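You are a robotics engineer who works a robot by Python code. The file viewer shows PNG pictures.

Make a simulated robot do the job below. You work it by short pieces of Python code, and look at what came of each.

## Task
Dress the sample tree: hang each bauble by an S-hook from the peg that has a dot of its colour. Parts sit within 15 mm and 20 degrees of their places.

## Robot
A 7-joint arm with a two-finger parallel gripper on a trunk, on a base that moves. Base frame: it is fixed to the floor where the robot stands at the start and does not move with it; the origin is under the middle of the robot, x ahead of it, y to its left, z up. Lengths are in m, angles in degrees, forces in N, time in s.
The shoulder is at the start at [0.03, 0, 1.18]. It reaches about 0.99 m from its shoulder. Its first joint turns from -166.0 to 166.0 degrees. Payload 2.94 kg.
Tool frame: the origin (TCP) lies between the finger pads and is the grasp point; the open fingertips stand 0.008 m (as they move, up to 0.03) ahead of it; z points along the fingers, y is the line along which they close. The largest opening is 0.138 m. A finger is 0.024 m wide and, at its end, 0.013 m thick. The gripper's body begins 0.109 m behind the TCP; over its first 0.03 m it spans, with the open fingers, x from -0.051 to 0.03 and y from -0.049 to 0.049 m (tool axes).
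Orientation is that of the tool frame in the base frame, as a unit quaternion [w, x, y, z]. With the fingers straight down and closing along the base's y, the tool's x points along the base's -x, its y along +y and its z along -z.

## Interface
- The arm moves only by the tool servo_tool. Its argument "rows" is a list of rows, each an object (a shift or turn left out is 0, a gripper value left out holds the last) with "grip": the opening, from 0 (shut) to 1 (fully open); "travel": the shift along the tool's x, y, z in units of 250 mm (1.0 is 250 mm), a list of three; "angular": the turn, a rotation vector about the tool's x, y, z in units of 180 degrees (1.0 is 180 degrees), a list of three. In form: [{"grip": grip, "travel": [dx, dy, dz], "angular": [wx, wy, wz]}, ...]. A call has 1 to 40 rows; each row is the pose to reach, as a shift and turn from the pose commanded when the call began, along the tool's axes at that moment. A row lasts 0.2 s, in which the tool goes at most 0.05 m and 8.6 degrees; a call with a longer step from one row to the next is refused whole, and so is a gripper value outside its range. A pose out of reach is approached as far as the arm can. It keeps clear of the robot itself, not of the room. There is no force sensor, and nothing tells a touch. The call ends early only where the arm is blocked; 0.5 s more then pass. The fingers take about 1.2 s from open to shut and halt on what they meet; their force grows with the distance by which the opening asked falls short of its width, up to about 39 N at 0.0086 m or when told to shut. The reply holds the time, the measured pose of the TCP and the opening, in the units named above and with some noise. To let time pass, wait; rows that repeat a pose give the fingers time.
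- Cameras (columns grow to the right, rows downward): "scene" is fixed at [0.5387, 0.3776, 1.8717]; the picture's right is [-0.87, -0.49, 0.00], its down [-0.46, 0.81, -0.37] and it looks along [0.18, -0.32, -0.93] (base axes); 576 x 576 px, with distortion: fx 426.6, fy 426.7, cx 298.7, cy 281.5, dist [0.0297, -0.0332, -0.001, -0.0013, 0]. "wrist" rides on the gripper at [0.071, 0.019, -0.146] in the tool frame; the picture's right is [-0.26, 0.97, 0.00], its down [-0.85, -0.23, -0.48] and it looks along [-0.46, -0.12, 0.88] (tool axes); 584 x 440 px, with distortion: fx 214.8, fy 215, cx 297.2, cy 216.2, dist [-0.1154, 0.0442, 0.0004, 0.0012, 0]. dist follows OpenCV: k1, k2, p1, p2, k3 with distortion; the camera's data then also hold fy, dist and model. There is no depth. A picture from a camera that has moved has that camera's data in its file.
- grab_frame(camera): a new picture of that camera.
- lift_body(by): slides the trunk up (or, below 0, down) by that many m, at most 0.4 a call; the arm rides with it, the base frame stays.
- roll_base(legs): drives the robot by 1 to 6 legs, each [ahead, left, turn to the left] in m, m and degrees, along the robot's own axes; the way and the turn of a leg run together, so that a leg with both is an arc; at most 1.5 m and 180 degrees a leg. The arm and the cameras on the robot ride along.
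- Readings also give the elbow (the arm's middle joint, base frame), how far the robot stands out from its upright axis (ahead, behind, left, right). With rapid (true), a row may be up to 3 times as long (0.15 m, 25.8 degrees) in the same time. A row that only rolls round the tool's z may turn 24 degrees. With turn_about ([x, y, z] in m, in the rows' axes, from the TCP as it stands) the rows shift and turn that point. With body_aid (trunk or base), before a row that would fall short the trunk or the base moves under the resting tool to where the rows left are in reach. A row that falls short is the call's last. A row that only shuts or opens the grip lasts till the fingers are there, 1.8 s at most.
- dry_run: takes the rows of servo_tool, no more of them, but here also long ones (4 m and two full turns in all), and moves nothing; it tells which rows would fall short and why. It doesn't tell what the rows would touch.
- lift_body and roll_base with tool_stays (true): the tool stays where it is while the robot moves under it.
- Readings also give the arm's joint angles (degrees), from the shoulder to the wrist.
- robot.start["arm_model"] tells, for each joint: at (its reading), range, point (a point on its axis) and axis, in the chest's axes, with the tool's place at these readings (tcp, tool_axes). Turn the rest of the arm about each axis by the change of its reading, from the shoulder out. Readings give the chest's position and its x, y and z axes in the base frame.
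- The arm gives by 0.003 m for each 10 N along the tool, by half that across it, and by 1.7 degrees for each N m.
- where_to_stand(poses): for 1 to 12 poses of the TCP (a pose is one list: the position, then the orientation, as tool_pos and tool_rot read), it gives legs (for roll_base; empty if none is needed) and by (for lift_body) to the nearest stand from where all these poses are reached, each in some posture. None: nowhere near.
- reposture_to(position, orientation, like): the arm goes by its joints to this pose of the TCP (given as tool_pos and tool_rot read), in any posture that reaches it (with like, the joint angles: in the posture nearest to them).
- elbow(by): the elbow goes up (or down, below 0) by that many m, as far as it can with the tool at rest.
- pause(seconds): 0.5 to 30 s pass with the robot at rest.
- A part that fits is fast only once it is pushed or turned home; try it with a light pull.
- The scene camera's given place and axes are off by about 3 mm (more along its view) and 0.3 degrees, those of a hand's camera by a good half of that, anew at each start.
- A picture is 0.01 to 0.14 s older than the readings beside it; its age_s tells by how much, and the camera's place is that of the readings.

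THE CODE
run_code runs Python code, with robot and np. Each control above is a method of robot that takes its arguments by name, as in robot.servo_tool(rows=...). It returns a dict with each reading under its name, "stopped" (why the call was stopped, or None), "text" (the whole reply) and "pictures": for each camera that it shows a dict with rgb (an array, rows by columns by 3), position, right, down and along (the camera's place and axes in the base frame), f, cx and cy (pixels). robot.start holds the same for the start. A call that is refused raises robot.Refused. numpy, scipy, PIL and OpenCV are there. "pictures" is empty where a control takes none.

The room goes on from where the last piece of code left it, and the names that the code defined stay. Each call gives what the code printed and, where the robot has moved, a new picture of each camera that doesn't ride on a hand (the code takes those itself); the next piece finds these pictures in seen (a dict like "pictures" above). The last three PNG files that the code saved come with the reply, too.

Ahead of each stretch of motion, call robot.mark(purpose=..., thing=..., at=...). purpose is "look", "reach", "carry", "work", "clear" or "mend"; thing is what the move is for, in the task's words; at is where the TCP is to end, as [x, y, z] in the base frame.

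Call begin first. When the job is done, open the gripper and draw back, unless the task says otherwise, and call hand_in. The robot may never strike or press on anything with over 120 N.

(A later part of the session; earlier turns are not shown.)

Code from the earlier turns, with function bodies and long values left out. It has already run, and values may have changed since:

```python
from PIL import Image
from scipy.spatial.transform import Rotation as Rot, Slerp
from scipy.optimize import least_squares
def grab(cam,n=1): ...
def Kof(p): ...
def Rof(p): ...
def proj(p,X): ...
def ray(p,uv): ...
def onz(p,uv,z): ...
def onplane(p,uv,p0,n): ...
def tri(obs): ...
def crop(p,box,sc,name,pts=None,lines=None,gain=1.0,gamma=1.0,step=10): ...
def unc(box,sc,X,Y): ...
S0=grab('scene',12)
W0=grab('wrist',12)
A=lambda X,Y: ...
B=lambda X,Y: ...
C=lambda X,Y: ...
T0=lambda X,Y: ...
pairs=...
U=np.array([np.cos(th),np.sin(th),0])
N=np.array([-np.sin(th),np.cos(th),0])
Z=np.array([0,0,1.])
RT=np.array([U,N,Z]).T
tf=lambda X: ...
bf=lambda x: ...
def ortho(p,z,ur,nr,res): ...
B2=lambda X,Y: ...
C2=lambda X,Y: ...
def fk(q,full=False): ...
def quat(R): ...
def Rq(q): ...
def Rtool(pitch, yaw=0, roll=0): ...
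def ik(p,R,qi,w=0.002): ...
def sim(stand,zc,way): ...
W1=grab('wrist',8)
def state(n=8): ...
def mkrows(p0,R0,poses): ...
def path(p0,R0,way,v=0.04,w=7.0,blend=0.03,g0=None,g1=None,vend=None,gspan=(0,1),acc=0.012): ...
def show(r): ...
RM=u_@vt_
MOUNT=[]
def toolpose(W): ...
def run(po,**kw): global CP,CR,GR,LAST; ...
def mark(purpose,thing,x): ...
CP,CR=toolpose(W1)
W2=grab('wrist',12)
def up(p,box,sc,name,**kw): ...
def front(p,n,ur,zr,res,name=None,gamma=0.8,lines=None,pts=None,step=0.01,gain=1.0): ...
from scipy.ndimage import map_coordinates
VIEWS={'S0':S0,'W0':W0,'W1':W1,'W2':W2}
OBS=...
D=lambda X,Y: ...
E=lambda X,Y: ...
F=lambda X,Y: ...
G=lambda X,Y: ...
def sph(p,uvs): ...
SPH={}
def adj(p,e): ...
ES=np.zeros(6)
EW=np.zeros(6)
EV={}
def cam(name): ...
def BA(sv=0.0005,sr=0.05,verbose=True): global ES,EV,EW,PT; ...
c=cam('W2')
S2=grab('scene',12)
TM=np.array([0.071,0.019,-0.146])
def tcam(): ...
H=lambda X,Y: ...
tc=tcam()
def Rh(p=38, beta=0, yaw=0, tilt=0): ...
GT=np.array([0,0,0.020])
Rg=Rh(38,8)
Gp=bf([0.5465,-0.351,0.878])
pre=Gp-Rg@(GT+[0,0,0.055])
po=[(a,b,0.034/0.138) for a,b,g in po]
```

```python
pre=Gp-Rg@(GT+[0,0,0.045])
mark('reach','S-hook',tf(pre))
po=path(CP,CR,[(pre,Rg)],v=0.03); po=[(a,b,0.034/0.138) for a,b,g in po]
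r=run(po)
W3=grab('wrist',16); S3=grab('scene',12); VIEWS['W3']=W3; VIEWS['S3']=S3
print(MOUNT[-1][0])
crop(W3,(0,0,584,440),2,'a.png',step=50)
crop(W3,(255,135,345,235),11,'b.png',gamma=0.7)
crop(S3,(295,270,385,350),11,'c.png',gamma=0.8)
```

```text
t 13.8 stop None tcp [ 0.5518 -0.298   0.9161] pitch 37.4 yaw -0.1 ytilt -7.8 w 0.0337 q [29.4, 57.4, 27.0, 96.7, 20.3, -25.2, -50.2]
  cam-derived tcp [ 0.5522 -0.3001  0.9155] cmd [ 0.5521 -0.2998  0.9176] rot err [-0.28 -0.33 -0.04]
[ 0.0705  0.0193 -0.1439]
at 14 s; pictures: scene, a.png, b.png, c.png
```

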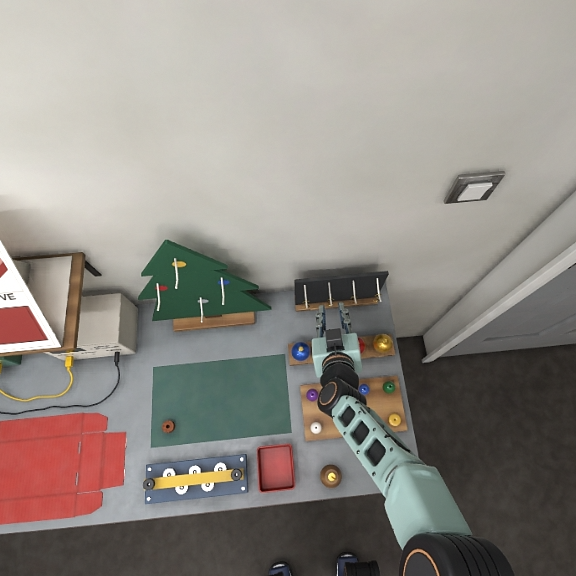

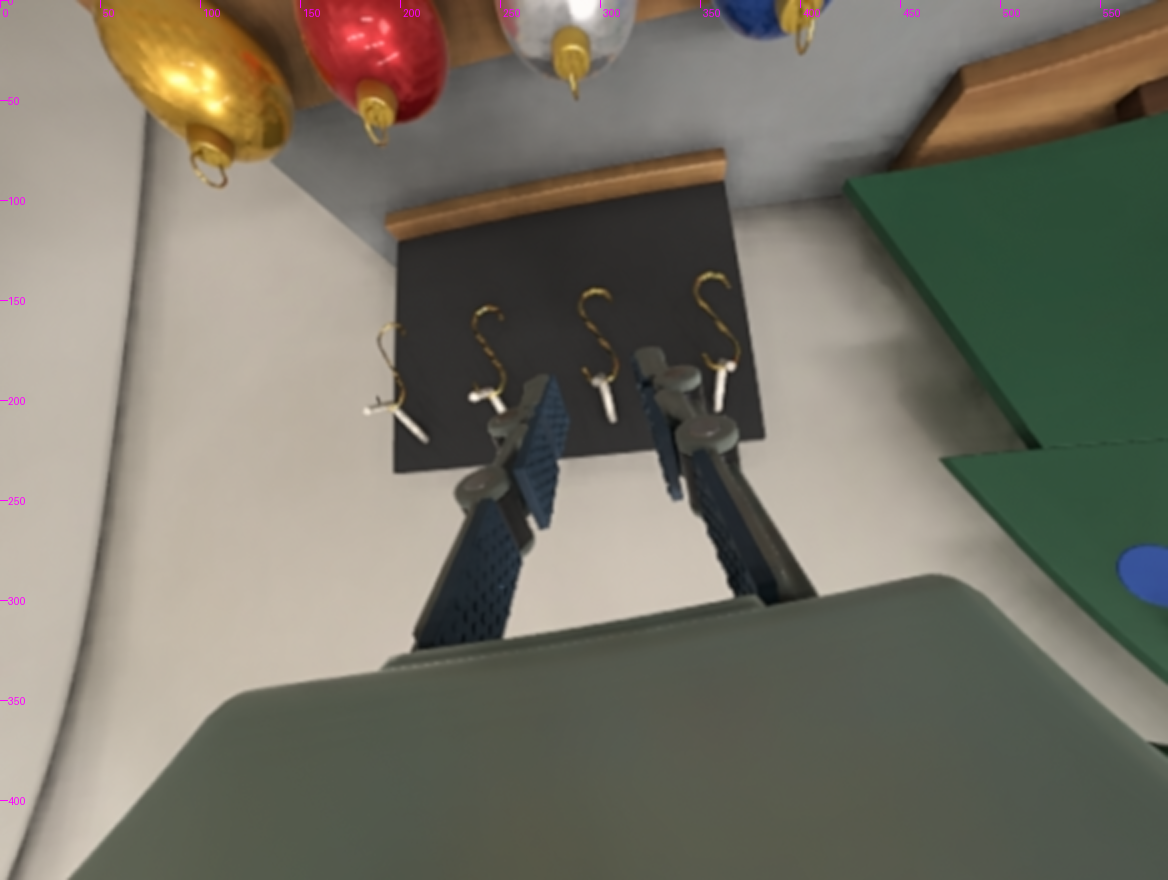

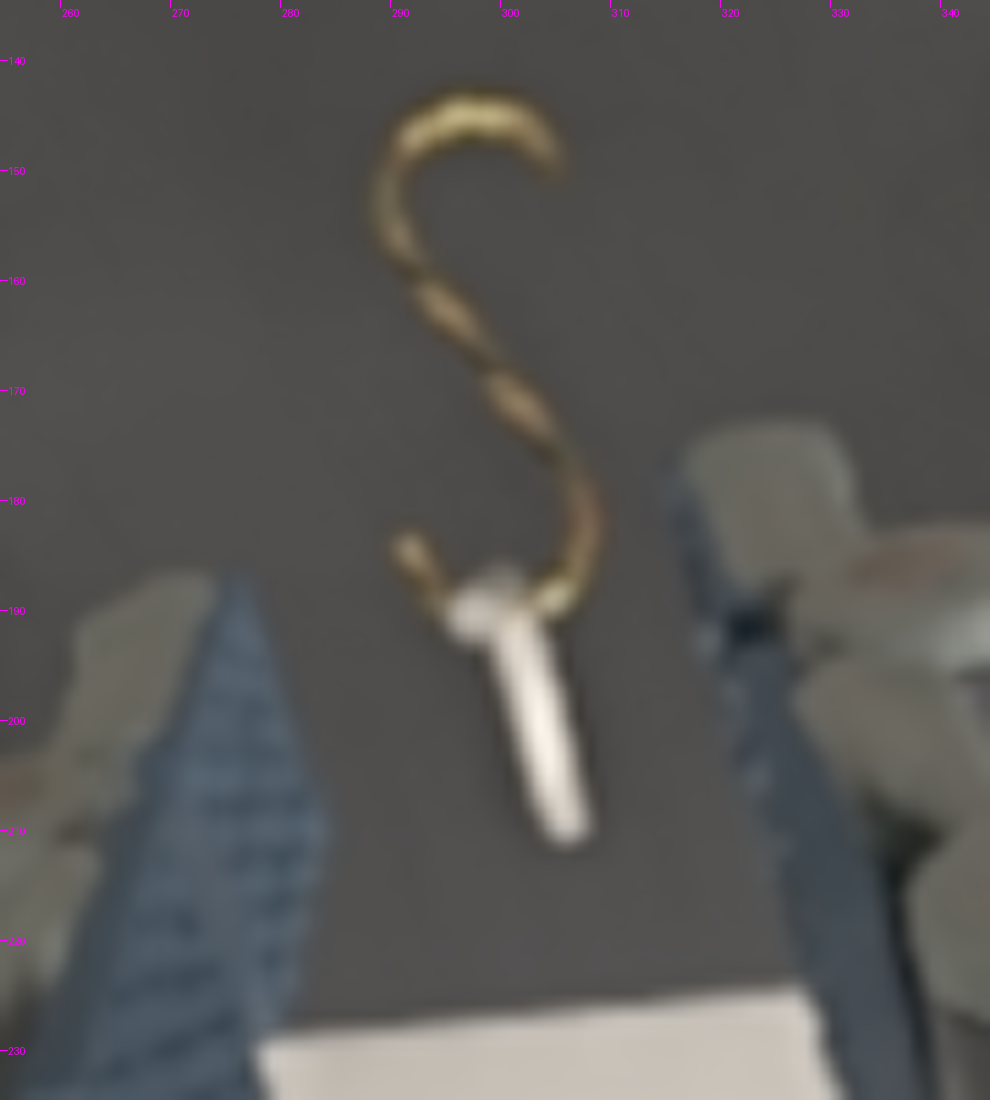

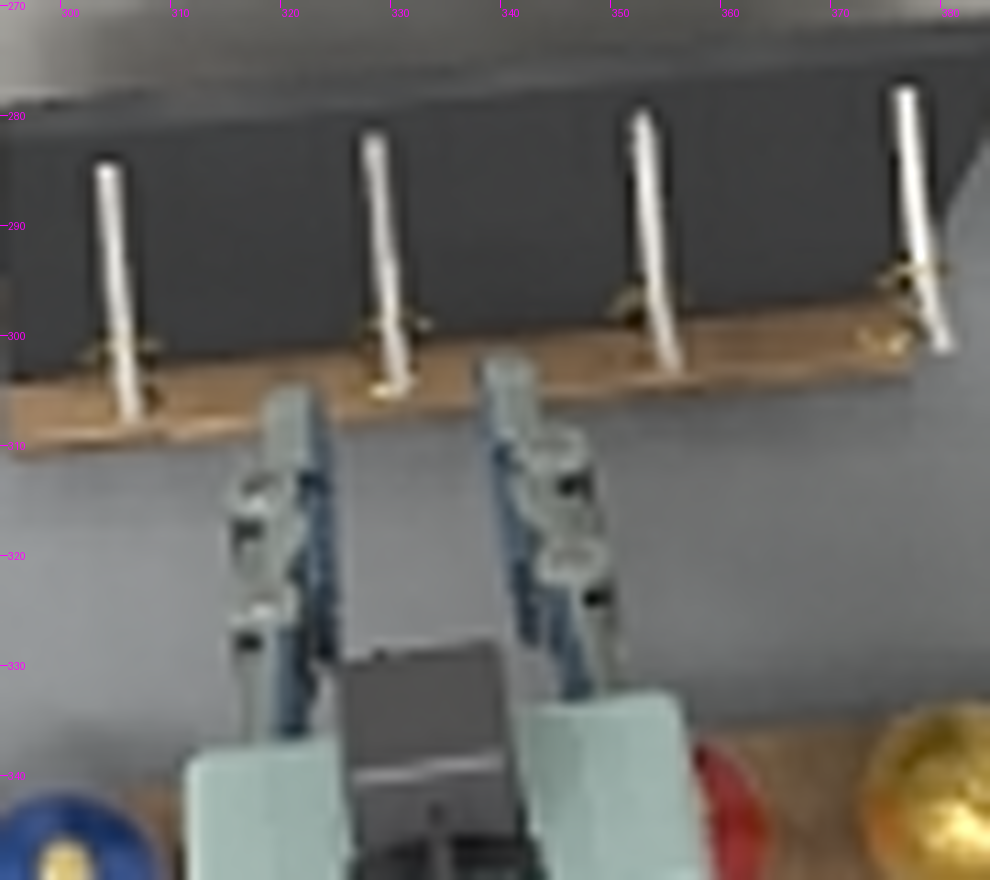

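```python
crop(W3,(175,125,385,235),7,'a.png',gamma=0.8)
def multi(items,name,sc=10,gamma=0.8,cols=4):
    ims=[]
    for p,box,kw in items:
        crop(p,box,sc,'tmp_.jpg',gamma=gamma,**kw); ims.append(Image.open('tmp_.jpg').copy())
    w=max(i.width for i in ims);h=max(i.height for i in ims); rows=-(-len(ims)//cols)
    out=Image.new('RGB',(w*min(cols,len(ims)),h*rows))
    for i,im in enumerate(ims): out.paste(im,((i%cols)*w,(i//cols)*h))
    out.save(name)
BX3=[(88,58,124,98),(170,38,206,78),(268,12,304,52),(382,0,418,40)]
BX2=[(157,125,181,152),(211,106,235,133),(270,86,294,113),(334,68,358,95)]
multi([(W3,b,{}) for b in BX3],'b.png',sc=10)
multi([(W2,b,{}) for b in BX2],'c.png',sc=15)
```

```text
at 14 s; pictures: a.png, b.png, c.png
```

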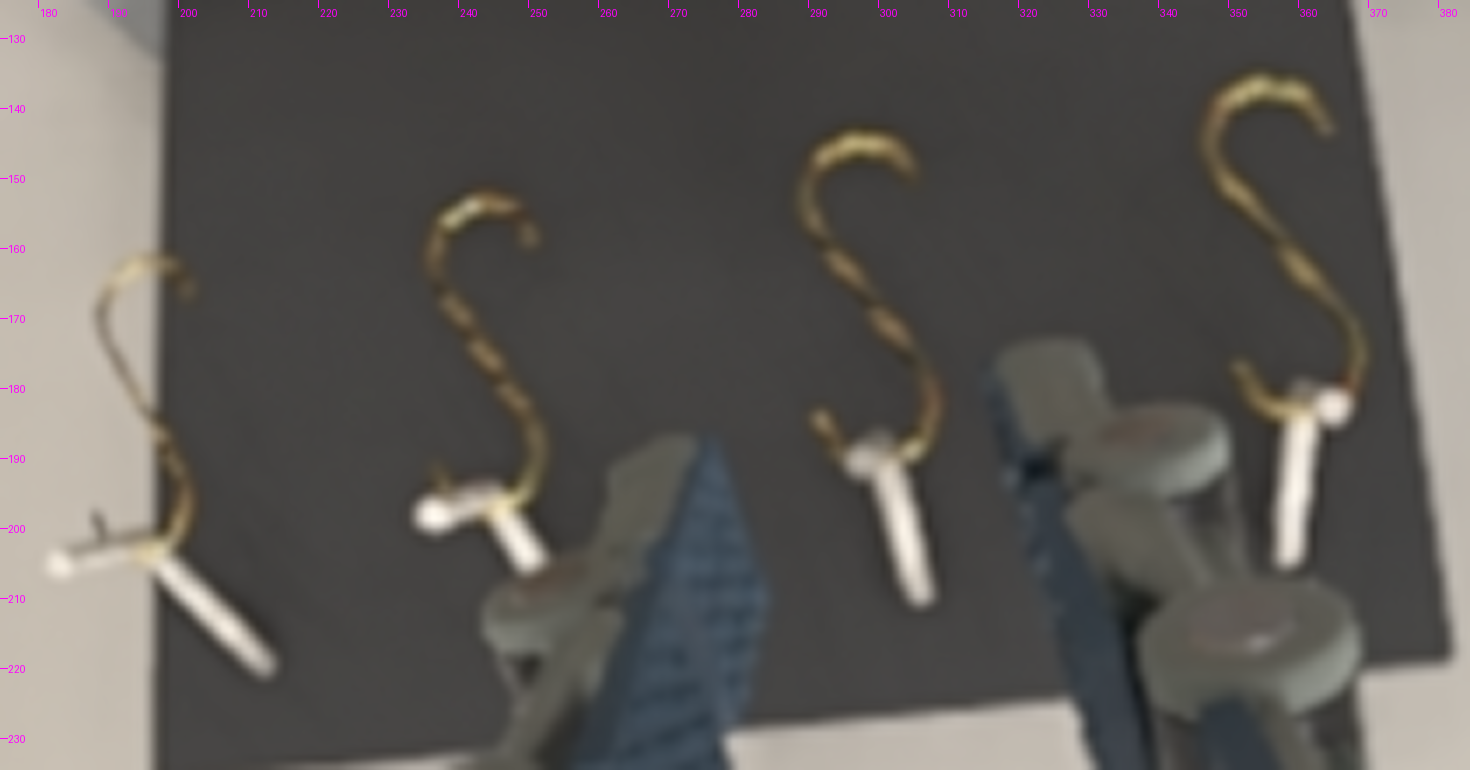

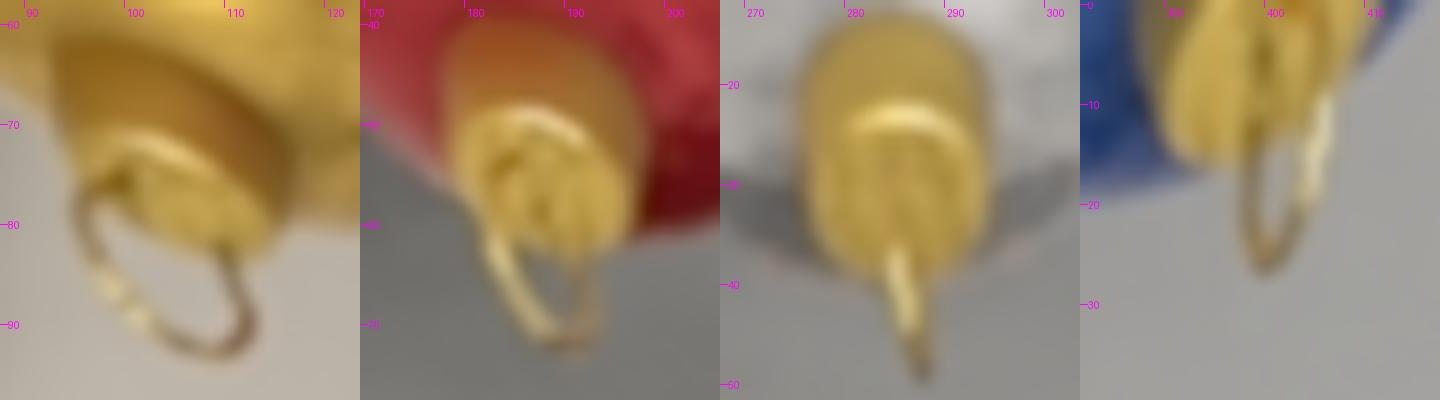

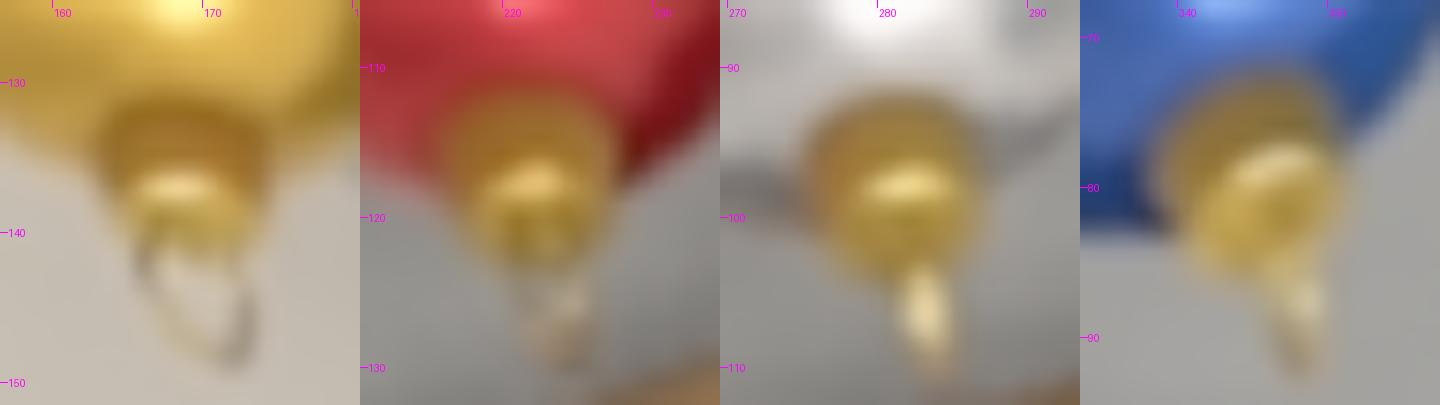

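```python
J=lambda X,Y:unc((175,125),7,X,Y)
for k,xy in dict(r3root=(266,665),r3tip=(59,565),r2tip=(433,514),r1root=(921,592),r1tip=(862,459),r0root=(1290,556),r0tip=(1334,407)).items(): OBS.append(('W3',k,J(*xy),0.35))
cols=['gold','red','silver','blue']
M3=lambda i,X,Y:unc(BX3[i],10,X-360*i,Y); M2=lambda i,X,Y:unc(BX2[i],15,X-360*i,Y)
for i,xy in enumerate([(180,200),(545,192),(898,195)]): OBS.append(('W3','cap'+cols[i],M3(i,*xy),0.6))
for i,xy in enumerate([(188,218),(535,222),(905,228),(1272,213)]): OBS.append(('W2','cap'+cols[i],M2(i,*xy),0.6))
for k,xy in dict(blue=(158,868),silver=(436,841),red=(720,815)).items(): OBS.append(('S0','cap'+k,A(*xy),0.35))
BA()
EYE={
'gold':[('W3',M3(0,*q)) for q in [(110,183),(85,200),(82,225),(95,260),(115,290),(140,322),(180,347),(220,354),(246,335),(242,300),(225,258)]]+[('W2',M2(0,*q)) for q in [(155,225),(143,255),(155,300),(185,340),(230,366),(248,340),(243,295)]],
'red':[('W3',M3(1,*q)) for q in [(492,235),(503,265),(520,300),(545,335),(570,345),(590,325),(588,280),(490,190),(500,163)]]+[('W2',M2(1,*q)) for q in [(520,290),(540,345),(570,365),(585,340),(575,295)]],
'silver':[('W3',M3(2,*q)) for q in [(897,260),(905,310),(918,355),(922,372)]]+[('W2',M2(2,*q)) for q in [(920,280),(927,330),(937,375)]],
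'blue':[('W3',M3(3,*q)) for q in [(1325,100),(1318,150),(1308,200),(1290,250),(1268,268),(1250,235),(1250,170),(1256,130)]]+[('W2',M2(3,*q)) for q in [(1310,290),(1315,330),(1300,375),(1280,340),(1275,290)]]}
def ring(c,r,yaw,n=120):
    a=np.linspace(0,2*np.pi,n); d=np.array([-np.sin(np.radians(yaw)),np.cos(np.radians(yaw)),0])
    return np.array(c)+r*(np.outer(np.cos(a),d)+np.outer(np.sin(a),[0,0,1]))
def pdist(L,uv):
    a=L[:-1];b=L[1:];d=b-a;t=np.clip(((uv-a)*d).sum(1)/((d*d).sum(1)+1e-12),0,1); e=uv-(a+t[:,None]*d); dd=np.hypot(*e.T); i=dd.argmin()
    return dd[i]*np.sign(d[i,0]*e[i,1]-d[i,1]*e[i,0]+1e-12)
def fe(x):
    res=[]
    for i,k in enumerate(cols):
        c=[x[2+3*i],x[3+3*i],x[0]]; Rg_=bf(ring(c,x[1],x[4+3*i]*1000))
        Ls={v:proj(cam(v),Rg_) for v in {o[0] for o in EYE[k]}}
        res+=[pdist(Ls[v],uv)/0.4 for v,uv in EYE[k]]
        res+=list((np.array(c[:2])-PT[k][:2])/0.0007)
    return np.array(res)
x0=[0.811,0.006]+sum([[PT[k][0],PT[k][1],0.001] for k in cols],[])
r_=least_squares(fe,x0,x_scale=0.001); print(r_.cost,r_.x)
EZ,ER=r_.x[:2]; EC={k:np.array([r_.x[2+3*i],r_.x[3+3*i],EZ]) for i,k in enumerate(cols)}; EY={k:r_.x[4+3*i]*1000 for i,k in enumerate(cols)}
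print(EC,EY)
multi([(W3,BX3[i],dict(lines=[proj(cam('W3'),bf(ring(EC[k],ER,EY[k])))])) for i,k in enumerate(cols)],'b.png',sc=10)
multi([(W2,BX2[i],dict(lines=[proj(cam('W2'),bf(ring(EC[k],ER,EY[k])))])) for i,k in enumerate(cols)],'c.png',sc=15)
front(cam('W3'),-0.351,(0.405,0.625),(0.828,0.895),0.00014,'a.png',gamma=0.8,gain=1.4,step=0.005)
```

```text
cost 27.69856187548939 106 ES [-1.11 -2.99 -6.15 -0.26  0.15  0.15] EW [-0.75  2.07 -0.68  0.    0.25 -0.11]
W0 [-0.18 -0.12  0.37 -0.01  0.05  0.01]
W1 [ 0.13  0.13 -0.02  0.02 -0.02  0.  ]
W2 [ 0.29  0.26 -0.81  0.   -0.03 -0.02]
W3 [-0.31 -0.12  0.28 -0.    0.01  0.  ]
blue [ 0.631  -0.2523  0.7743] [('S0', [0.0, 0.2]), ('W0', [-0.1, -0.1]), ('W1', [0.1, 0.4]), ('W2', [0.0, -0.1])]
capblue [ 0.631  -0.2524  0.8047] [('W2', [-0.1, 0.0]), ('S0', [-0.0, 0.0])]
capgold [ 0.4132 -0.2523  0.804 ] [('W3', [-0.0, 0.0]), ('W2', [0.0, -0.1])]
capred [ 0.4864 -0.2518  0.8053] [('W3', [-0.2, -0.2]), ('W2', [0.3, 0.2]), ('S0', [-0.1, -0.2])]
capsilver [ 0.5588 -0.2519  0.8048] [('W3', [0.0, 0.1]), ('W2', [0.2, -0.2]), ('S0', [0.3, 0.0])]
dblue [ 0.7902 -0.3739  1.0006] [('W1', [-0.1, -0.3]), ('W2', [0.0, 0.1]), ('S0', [-0.0, -0.2]), ('W0', [-0.0, -0.0])]
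dgold [ 0.8587 -0.3736  1.1136] [('W2', [-0.1, 0.1]), ('S0', [-0.2, 0.1])]
dsil [ 0.8582 -0.3744  0.8928] [('W1', [-0.1, -0.0]), ('W2', [-0.0, 0.0]), ('S0', [-0.1, -0.0]), ('W0', [0.1, -0.0])]
gold [ 0.4133 -0.2518  0.7735] [('S0', [-0.1, -0.1]), ('W0', [0.0, 0.2]), ('W1', [0.0, -0.0]), ('W2', [-0.3, 0.0])]
mat [ 1.0249 -0.2595  0.7375] [('S0', [0.0, 0.2]), ('W0', [-0.2, 0.3])]
r0root [ 0.6077 -0.3872  0.901 ] [('S0', [-0.2, 0.0]), ('W0', [0.1, 0.3]), ('W1', [0.3, -0.5]), ('W3', [-0.3, 0.1])]
r0tip [ 0.6081 -0.3301  0.8933] [('S0', [-0.1, -0.1]), ('W0', [0.2, -0.0]), ('W1', [0.1, 0.0]), ('W3', [-0.1, -0.0])]
r1root [ 0.5471 -0.3874  0.9005] [('S0', [-0.0, 0.4]), ('W0', [-0.2, 0.1]), ('W1', [0.1, 0.3]), ('W2', [0.2, -0.2]), ('W3', [-0.2, 0.1])]
r1tip [ 0.5475 -0.3298  0.8929] [('S0', [0.2, -0.3]), ('W0', [0.3, -0.3]), ('W1', [-0.1, 0.2]), ('W2', [0.0, -0.0]), ('W3', [0.1, -0.0])]
r2root [ 0.4868 -0.387   0.9001] [('S0', [-0.1, 0.2]), ('W0', [-0.4, 0.2]), ('W1', [0.1, -0.3]), ('W2', [-0.1, 0.1])]
r2tip [ 0.4871 -0.3294  0.8931] [('S0', [0.0, -0.2]), ('W0', [0.4, -0.1]), ('W1', [-0.4, 0.3]), ('W3', [0.1, -0.1])]
r3root [ 0.4266 -0.3867  0.9009] [('S0', [0.1, 0.2]), ('W0', [-0.1, 0.2]), ('W1', [0.1, -0.1]), ('W3', [0.0, 0.0])]
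r3tip [ 0.4269 -0.3295  0.8934] [('S0', [0.1, -0.2]), ('W0', [0.2, -0.1]), ('W1', [-0.6, -0.5]), ('W2', [-0.1, 0.1]), ('W3', [0.2, -0.0])]
red [ 0.486  -0.2516  0.7745] [('S0', [0.0, 0.0]), ('W0', [0.1, 0.0]), ('W1', [0.2, 0.2]), ('W2', [-0.2, -0.0])]
silver [ 0.5586 -0.2516  0.7741] [('S0', [0.0, 0.4]), ('W0', [-0.2, 0.0]), ('W1', [0.3, 0.2]), ('W2', [-0.0, 0.0])]
tblue_root [ 0.7901 -0.373   1.028 ] [('S0', [0.1, 0.0]), ('W0', [-0.0, -0.2]), ('W1', [0.2, 0.2]), ('W2', [0.0, -0.0])]
tblue_tip [ 0.7905 -0.316   1.0202] [('S0', [0.1, 0.1]), ('W0', [-0.3, -0.3]), ('W1', [0.1, 0.3]), ('W2', [0.1, 0.0])]
tsil_root [ 0.858  -0.3738  0.9205] [('S0', [0.1, -0.3]), ('W0', [-0.1, -0.1]), ('W1', [-0.1, -0.2]), ('W2', [0.2, -0.0])]
tsil_tip [ 0.8585 -0.3163  0.9125] [('S0', [-0.1, -0.2]), ('W0', [-0.1, -0.3]), ('W1', [-0.1, -0.1]), ('W2', [0.1, 0.1])]
14.184009987424469 [ 0.8114  0.0057  0.4139 -0.2514  0.0005  0.4865 -0.2517  0.0003  0.5588 -0.2519 -0.0022  0.6314 -0.2525 -0.0024]
{'gold': array([ 0.4139, -0.2514,  0.8114]), 'red': array([ 0.4865, -0.2517,  0.8114]), 'silver': array([ 0.5588, -0.2519,  0.8114]), 'blue': array([ 0.6314, -0.2525,  0.8114])} {'gold': np.float64(0.5121475398931851), 'red': np.float64(0.33539728890325676), 'silver': np.float64(-2.159647418260624), 'blue': np.float64(-2.3709809895605773)}
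at 14 s; pictures: b.png, c.png, a.png
```

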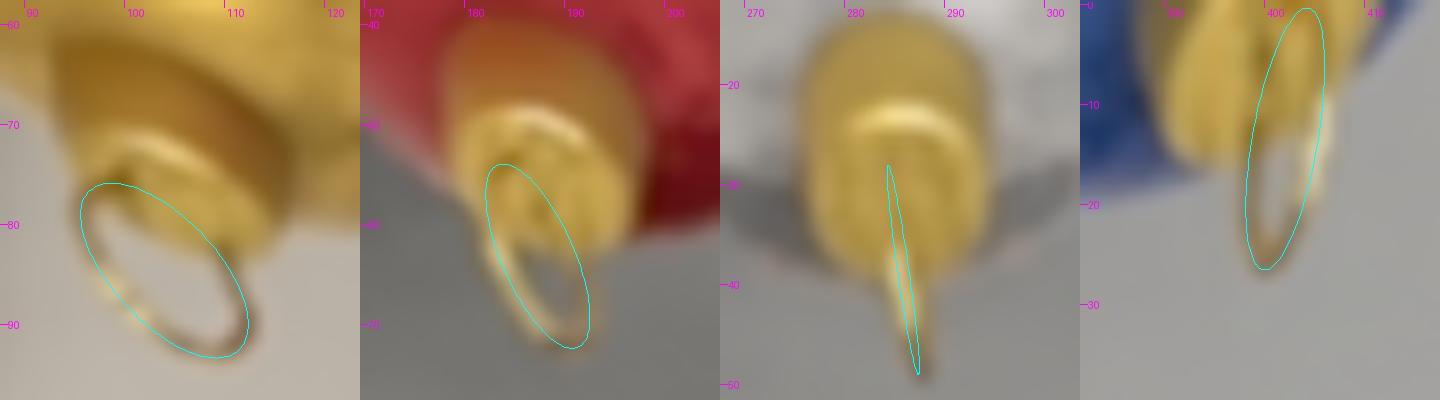

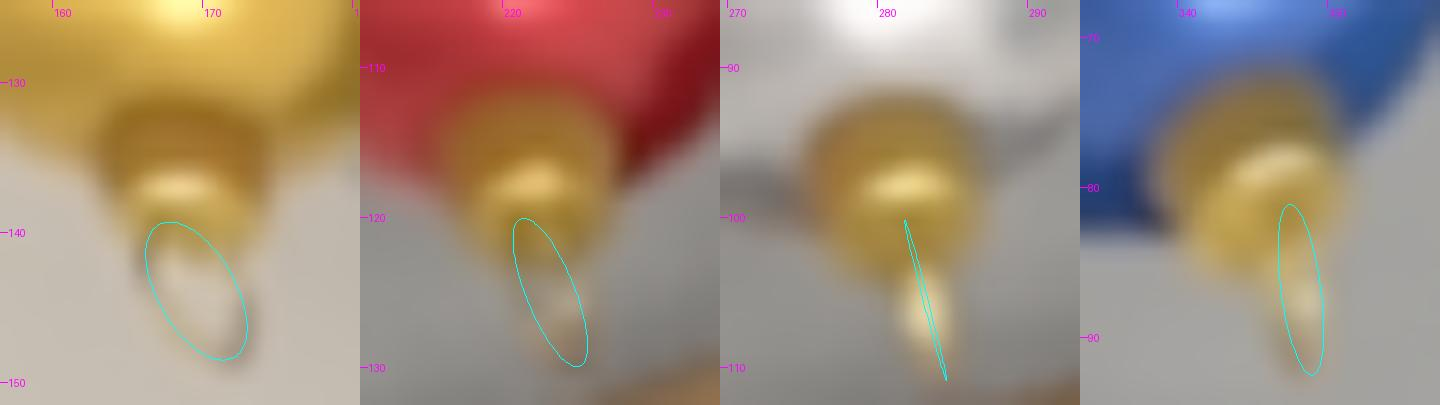

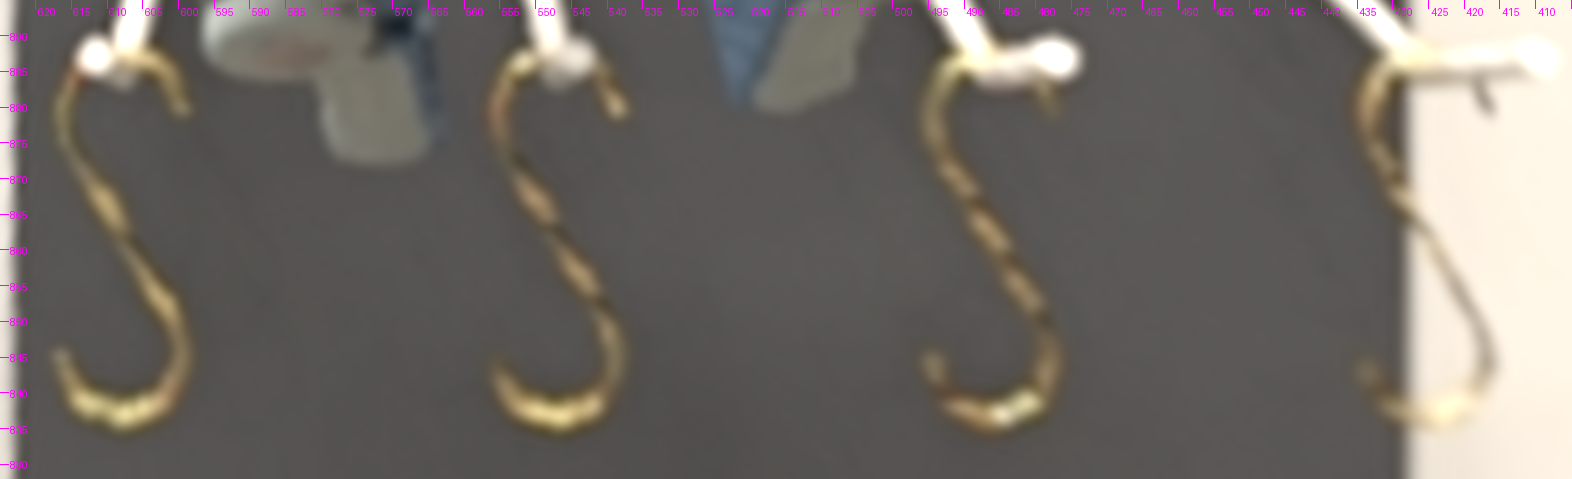

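```python
from scipy.ndimage import gaussian_filter
from scipy.optimize import minimize
tc=tcam(); Kb=lambda X,Y:unc((255,135),11,X,Y)
for q,xx in (((240,570),.012),((330,820),-.012),((665,470),.012)): print(onplane(tc,Kb(*q),[xx,0,0],[1,0,0]))
HR,HH,HT=0.0083,0.01675,0.0
def hookpts(R=None,h=None,tip=None,n=24):
    # hook frame: origin upper-bow centre, axes (u,n,z); runs from upper tip to lower tip
    R=HR if R is None else R; h=HH if h is None else h; tip=HT if tip is None else tip
    a0=np.arcsin(R/h); a=np.linspace(np.pi+np.radians(tip),-a0,n)
    upb=np.stack([R*np.cos(a),0*a,R*np.sin(a)],1); lo=(-upb+[0,0,-2*h])[::-1]
    t=np.linspace(0,1,n)[1:-1,None]
    return np.vstack([upb,upb[-1]*(1-t)+lo[0]*t,lo])
def goldmap(p,s=0.6):
    a=p['rgb']; g=(a[...,0]+a[...,1])/2-a[...,2]
    return gaussian_filter(g,s)
def ridge_obs(p,g,uv,half=2.5,thr=4):
    # measure offset of the gold ridge across the curve
    t=np.gradient(uv,axis=0); t/=np.linalg.norm(t,axis=1)[:,None]; nn=np.stack([-t[:,1],t[:,0]],1)
    o=np.linspace(-half-1.5,half+1.5,41); Q=uv[:,None]+o[None,:,None]*nn[:,None]
    v=map_coordinates(g,[Q[...,1],Q[...,0]],order=3,mode='nearest'); out=[]
    for i in range(len(uv)):
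        m=np.abs(o)<=half; j=np.where(m)[0][v[i][m].argmax()]; base=max(v[i][:j+1].min(),v[i][j:].min())
        if v[i][j]-base<thr or abs(o[j])>half-0.15: continue
        w=np.clip(v[i]-(base+v[i][j])/2,0,None)*(np.abs(o-o[j])<2); out.append((i,uv[i]+nn[i]*(w@o)/w.sum(),nn[i]))
    return out
def hookX(x,**kw): return x[:3]+hookpts(**kw)@Rot.from_rotvec(x[3:6]).as_matrix().T
GM={v:goldmap(VIEWS[v]) for v in ('W2','W3')}
xs=np.array([[PT['r%dtip'%i][0]-0.0003,-0.351,0.879,0,0,0] for i in range(4)]); sh=np.array([HR,HH])
for it in range(3):
    ob=[]
    for i in range(4):
        for v in ('W2','W3'):
            if i==3 and v=='W2': pass
            for j,q,nn in ridge_obs(VIEWS[v],GM[v],proj(cam(v),bf(hookX(xs[i],R=sh[0],h=sh[1]))),half=1.8): ob.append((i,v,j,q,nn))
    def f(x):
        X=x[2:].reshape(4,6); pr={(i,v):proj(cam(v),bf(hookX(X[i],R=x[0],h=x[1]))) for i in range(4) for v in ('W2','W3')}
        return np.concatenate([[np.dot(pr[i,v][j]-q,nn)/0.4 for i,v,j,q,nn in ob],X[:,3]/0.01,X[:,4]/0.1,X[:,5]/0.15,(X[:,1]+0.351)/0.002])
    r_=least_squares(f,np.concatenate([sh,xs.ravel()]),x_scale=0.001,loss='soft_l1'); sh=r_.x[:2]; xs=r_.x[2:].reshape(4,6)
print(len(ob),r_.cost,sh); print(xs[:,:3],np.degrees(xs[:,3:]))
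HR,HH=sh; HK=xs.copy()
crop(W3,(175,125,385,235),7,'a.png',gamma=0.8,lines=[proj(cam('W3'),bf(hookX(x))) for x in HK])
crop(S3,(295,285,385,315),15,'b.png',gamma=0.8,lines=[proj(cam('S3'),bf(hookX(x))) for x in HK])
```

```text
[ 0.012  -0.0172  0.027 ]
[-0.012  -0.0172  0.0296]
[0.012  0.0168 0.0245]
446 45.81325634025579 [0.0083 0.0167]
[[ 0.6077 -0.3492  0.8798]
 [ 0.547  -0.3514  0.8788]
 [ 0.4867 -0.35    0.8793]
 [ 0.425  -0.3511  0.8787]] [[-0.2311  0.3567 -0.8093]
 [ 0.3446 -0.1781  1.3978]
 [ 0.0018  0.2056  2.4197]
 [-0.0095 -0.0449 -1.0876]]
at 14 s; pictures: a.png, b.png
```

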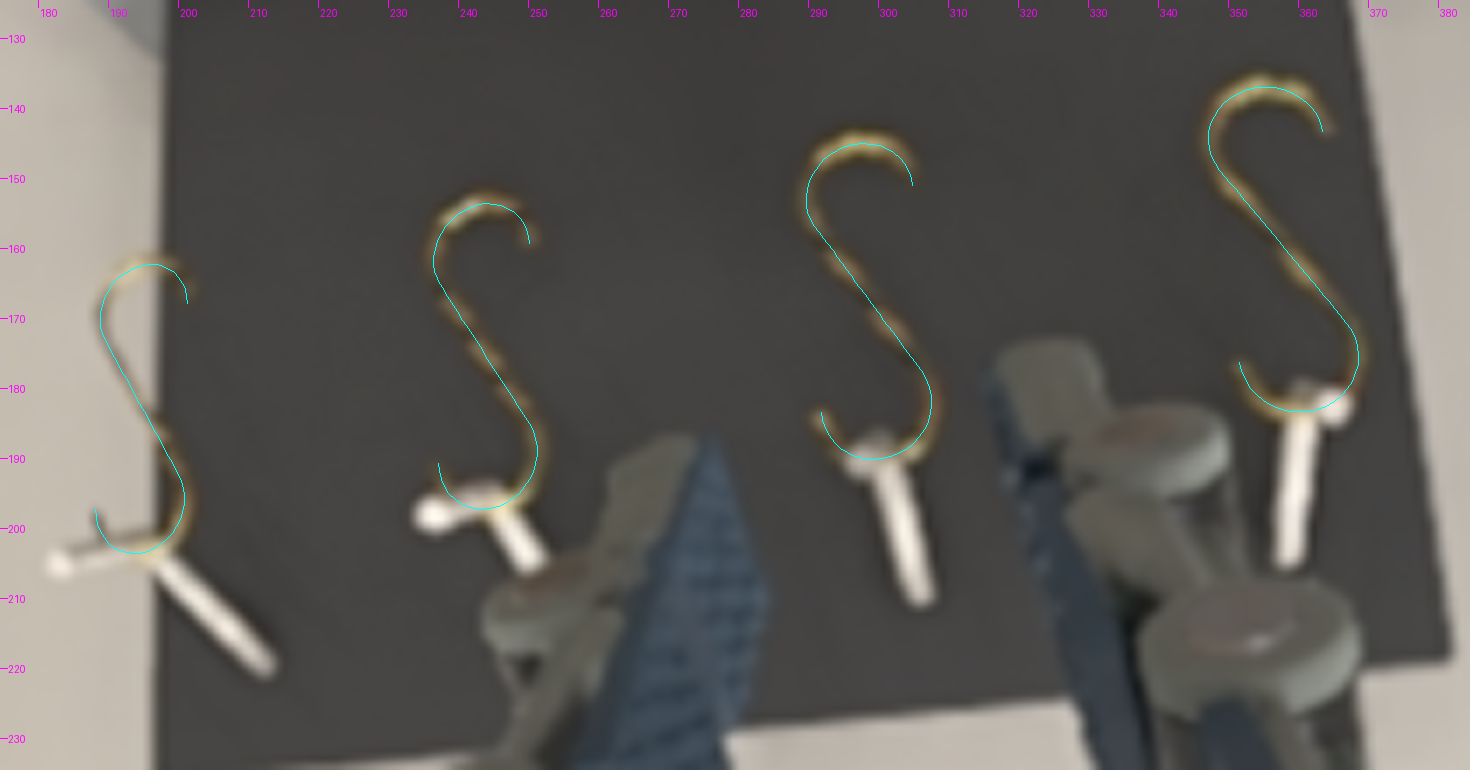

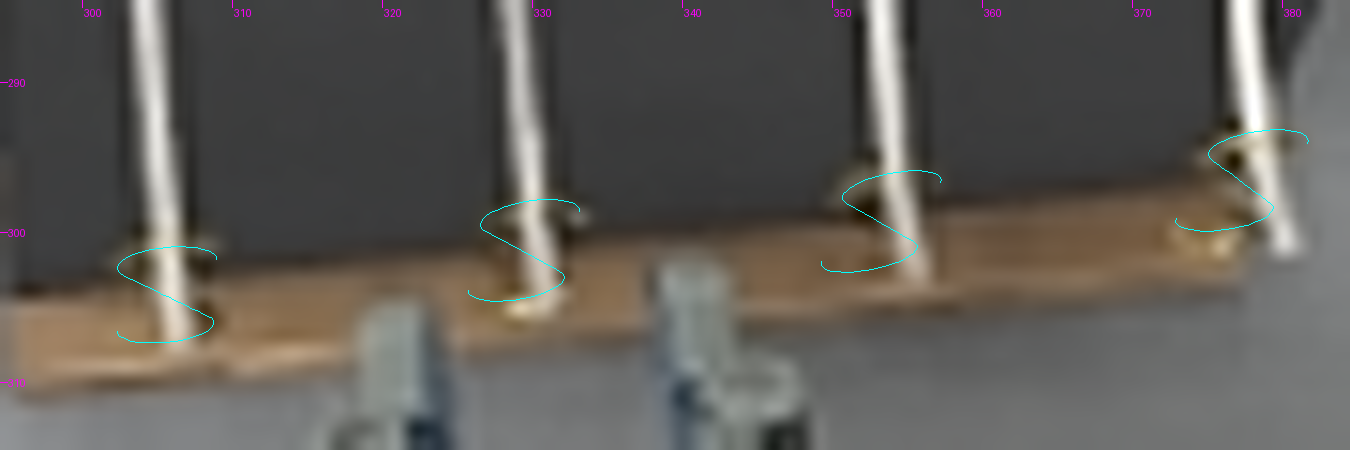

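```python
def now():
    return toolpose(robot.grab_frame(camera='wrist')['pictures']['wrist'])
def offs():
    p,R=now(); return p-CP,R@CR.T
def aim(p,R,off=None):
    dp,dR=off if off is not None else offs(); return p-dp,dR.T@R
GT=np.array([0,0,0.019])
Gp=bf([0.547,-0.3505,0.879]); 
tgt=aim(Gp-Rg@GT,Rg)
mark('reach','S-hook',tf(tgt[0]))
po=path(CP,CR,[tgt],v=0.02,vend=0.005)
po+= [(tgt[0],tgt[1],0.016/0.138)]*2
r=run(po)
W4=grab('wrist',12); VIEWS['W4']=W4
crop(W4,(250,135,345,235),11,'a.png',gamma=0.7,lines=[proj(cam('W4'),bf(hookX(HK[1])))])
crop(W4,(250,135,345,235),11,'b.png',gamma=0.7)
```

```text
t 15.9 stop None tcp [ 0.5502 -0.3328  0.8922] pitch 38.0 yaw 0.0 ytilt -8.2 w 0.018 q [24.9, 62.8, 23.4, 86.5, 22.7, -21.1, -51.7]
  cam-derived tcp [ 0.5495 -0.3358  0.8924] cmd [ 0.5485 -0.3352  0.8927] rot err [ 0.07 -0.21 -0.04]
at 16 s; pictures: scene, a.png, b.png
```

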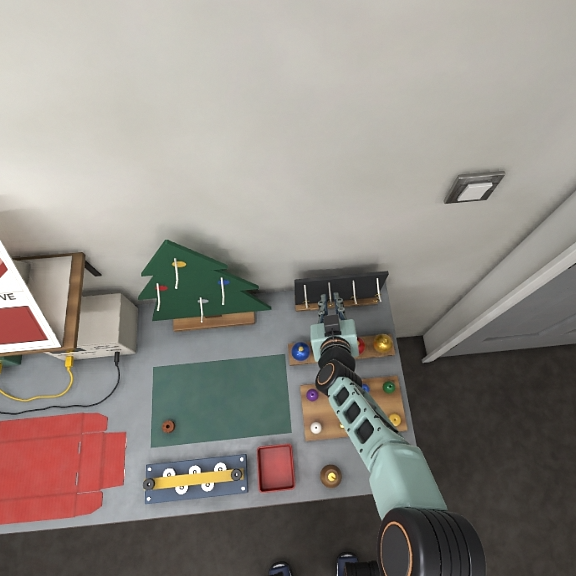

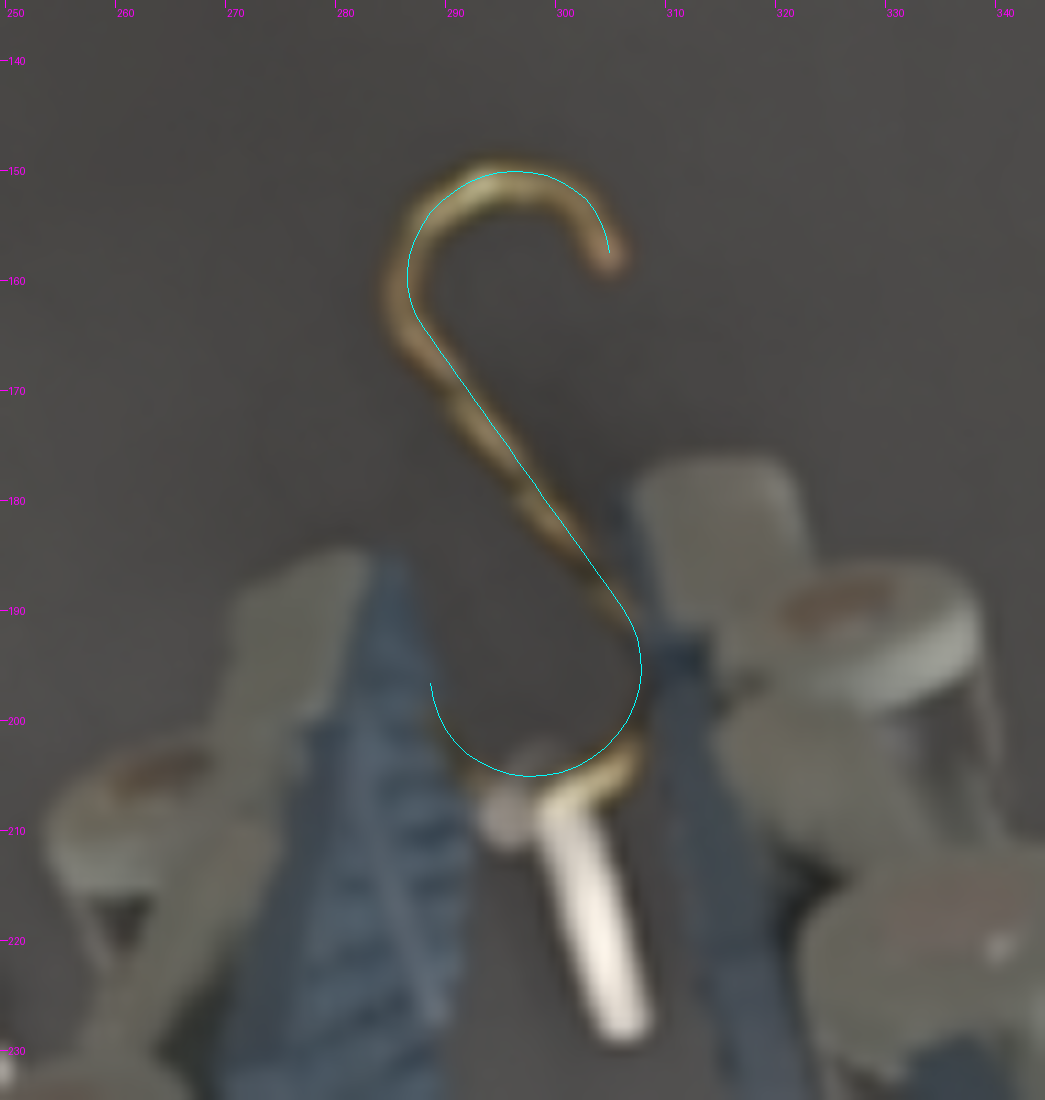

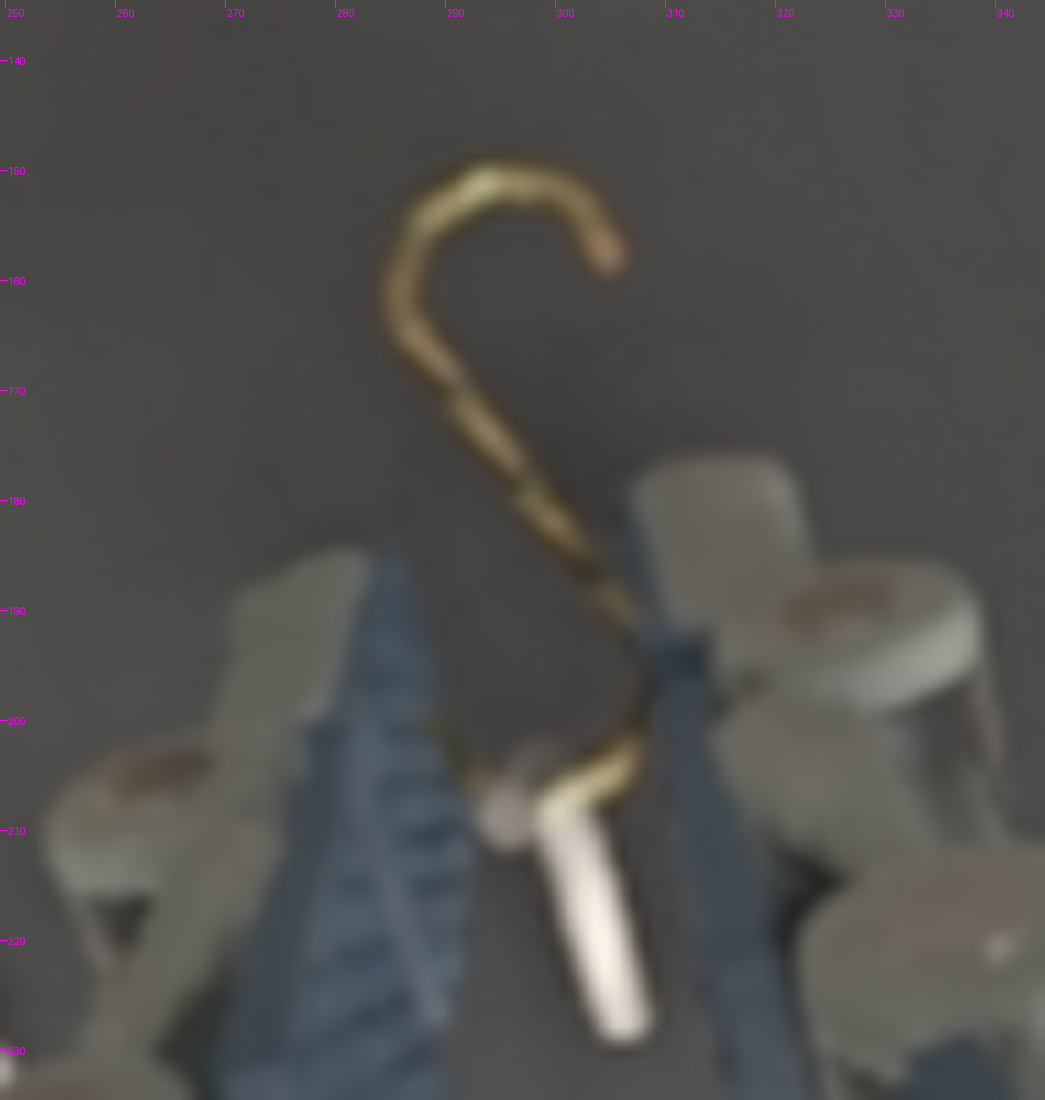

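```python
L4=lambda X,Y:unc((250,135),11,X,Y)
print(proj(cam('W4'),bf([PT['r1root'],PT['r1tip']])),L4(622,1020),L4(510,818))
crop(W4,(160,125,400,250),6,'a.png',gamma=0.8,lines=[proj(cam('W4'),bf(hookX(x))) for x in HK],pts=proj(cam('W4'),bf([PT[k] for k in PT if k[0]=='r' and k[1].isdigit()])))
crop(W4,(40,0,440,90),3.5,'b.png',gamma=0.8,lines=[proj(cam('W4'),bf(ring(EC[k],ER,EY[k]))) for k in cols])
```

```text
[[305.5933 225.7349]
 [295.4132 206.803 ]] [306.0909 227.2727] [295.9091 208.9091]
at 16 s; pictures: a.png, b.png
```

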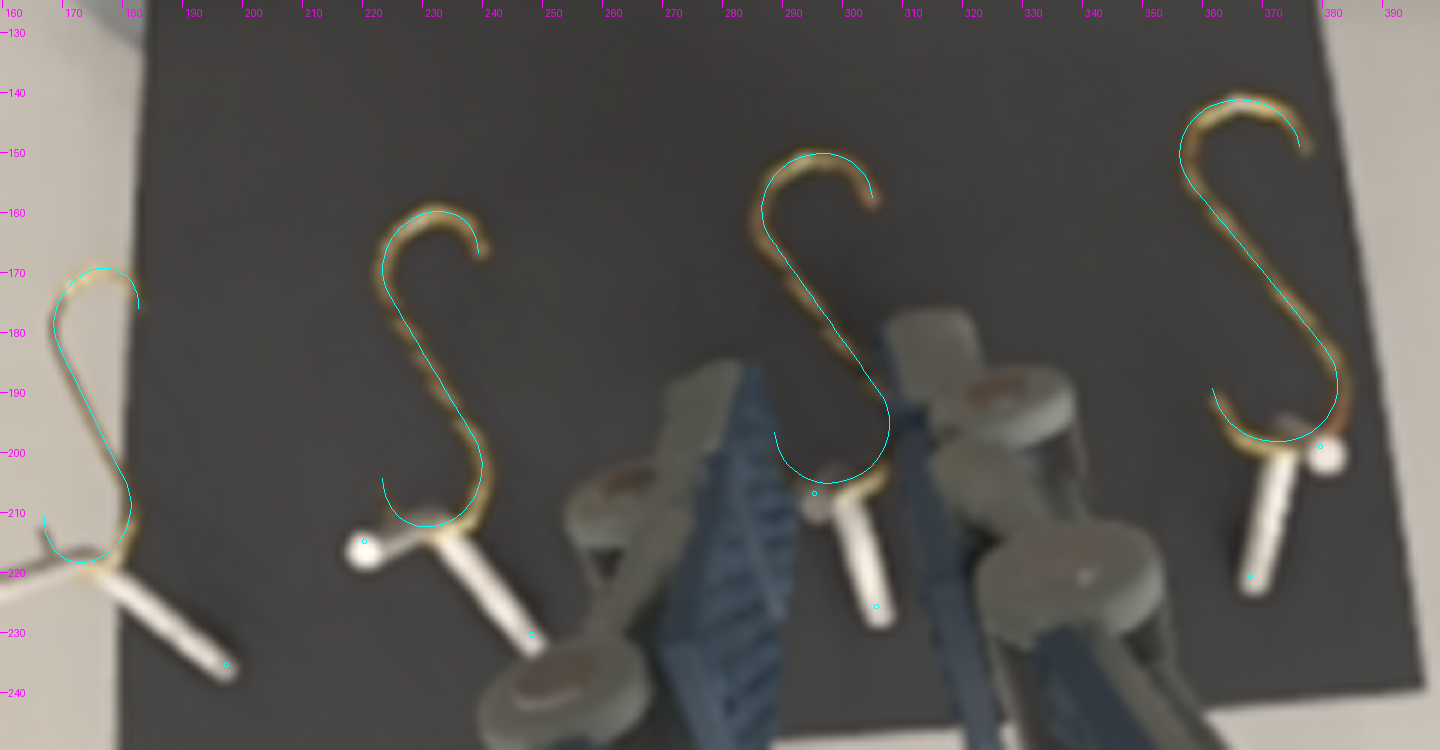

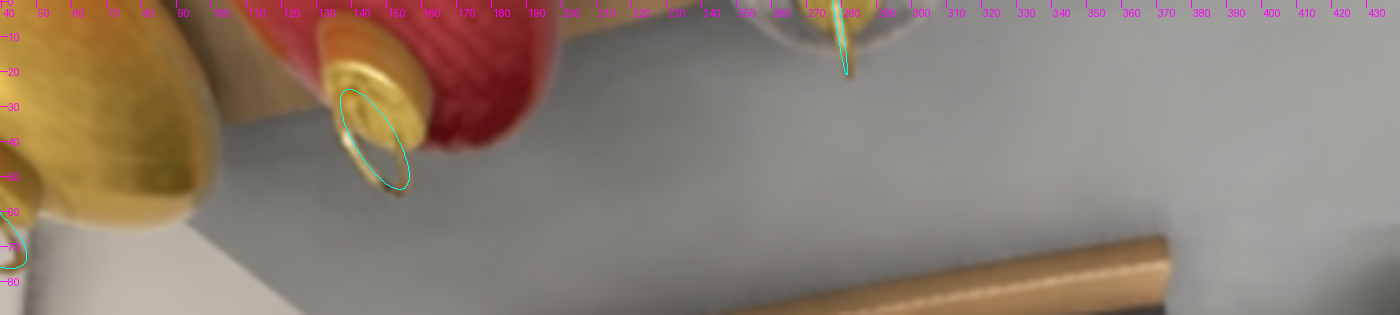

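```python
O4=lambda X,Y:unc((160,125),6,X,Y)
for k,xy in dict(r3root=(226,670),r2tip=(364,552),r1root=(879,615),r1tip=(818,506),r0root=(1254,583),r0tip=(1327,456)).items(): OBS.append(('W4',k,O4(*xy),0.35))
OBS.append(('W4','capred',unc((40,0),3.5,377,108),0.7))
BA(sv=0.001,sr=0.1,verbose=False)
print({k:PT[k] for k in PT if k[0] in 'rc'})
GM['W4']=goldmap(W4)
vs=('W2','W3','W4'); xs=np.vstack([HK,HK[1]]); sh=np.array([HR,HH])
hid=lambda i,v:4 if (i==1 and v=='W4') else i
for it in range(4):
    ob=[]
    for i in range(4):
        for v in vs:
            for j,q,nn in ridge_obs(VIEWS[v],GM[v],proj(cam(v),bf(hookX(xs[hid(i,v)],R=sh[0],h=sh[1]))),half=2.4): ob.append((i,v,j,q,nn))
    def f(x):
        X=x[2:].reshape(5,6); pr={(i,v):proj(cam(v),bf(hookX(X[hid(i,v)],R=x[0],h=x[1]))) for i in range(4) for v in vs}
        return np.concatenate([[np.dot(pr[i,v][j]-q,nn)/0.4 for i,v,j,q,nn in ob],X[:4,3]/0.01,X[4:,3]/0.03,X[:,4]/0.1,X[:,5]/0.1,(X[:,1]-X[:,1].mean())/0.0007])
    r_=least_squares(f,np.concatenate([sh,xs.ravel()]),x_scale=0.001,loss='soft_l1'); sh=r_.x[:2]; xs=r_.x[2:].reshape(5,6)
print(len(ob),r_.cost,sh); print(xs[:,:3],np.degrees(xs[:,3:]))
HR,HH=sh; HK=xs[:4].copy()
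def truetool(c):
    # tool pose implied by a located camera
    t=tcam(); R=Rof(c).T@Rof(t); return c['position']-R@t['position'],R
p4,R4=truetool(cam('W4'))
HP=R4.T@(bf(xs[4,:3])-p4); HRot=R4.T@RT@Rot.from_rotvec(xs[4,3:]).as_matrix(); print(tf(p4),HP,HRot)
crop(W4,(160,125,400,250),6,'a.png',gamma=0.8,lines=[proj(cam('W4'),bf(hookX(xs[i]))) for i in (0,4,2,3)],pts=proj(cam('W4'),bf([PT[k] for k in PT if k[0]=='r' and k[1].isdigit()])))
```

```text
cost 26.32320242912355 120 ES [-1.01 -2.35 -4.74 -0.29  0.16  0.18] EW [-0.63  1.49  0.35  0.05  0.23 -0.08]
W0 [-0.03  0.01  0.74  0.01  0.08  0.02]
W1 [ 0.06  0.29  0.05  0.03 -0.   -0.01]
W2 [ 0.34  0.68 -1.48 -0.   -0.03 -0.05]
W3 [-0.26  0.25 -0.03 -0.01  0.03 -0.01]
W4 [-0.33 -0.76  0.54 -0.   -0.    0.01]
{'capblue': array([ 0.6311, -0.2526,  0.8049]), 'capgold': array([ 0.4131, -0.2532,  0.8037]), 'capred': array([ 0.4868, -0.2521,  0.8054]), 'capsilver': array([ 0.5589, -0.2524,  0.805 ]), 'r0root': array([ 0.6077, -0.3874,  0.9009]), 'r0tip': array([ 0.6081, -0.3303,  0.8932]), 'r1root': array([ 0.5473, -0.3874,  0.9006]), 'r1tip': array([ 0.5477, -0.3298,  0.8932]), 'r2root': array([ 0.4872, -0.387 ,  0.9003]), 'r2tip': array([ 0.4875, -0.3295,  0.8933]), 'r3root': array([ 0.427 , -0.3869,  0.9009]), 'r3tip': array([ 0.4273, -0.3298,  0.8935]), 'red': array([ 0.4863, -0.2521,  0.7746])}
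712 78.80043920568903 [0.0082 0.0168]
[[ 0.6078 -0.3498  0.8797]
 [ 0.5473 -0.351   0.8791]
 [ 0.4869 -0.3508  0.8792]
 [ 0.4258 -0.3511  0.8791]
 [ 0.5476 -0.3509  0.8796]] [[-0.22    0.2088 -0.5337]
 [ 0.0167  0.0057  2.2588]
 [ 0.1443  0.2255  1.2026]
 [ 0.1686  0.1687  1.0763]
 [ 1.436   1.3287  5.9669]]
[ 0.5492 -0.3362  0.8916] [0.0004 0.0001 0.019 ] [[-0.0292  0.608  -0.7934]
 [ 0.9875 -0.1053 -0.1171]
 [-0.1547 -0.7869 -0.5973]]
at 16 s; pictures: a.png
```

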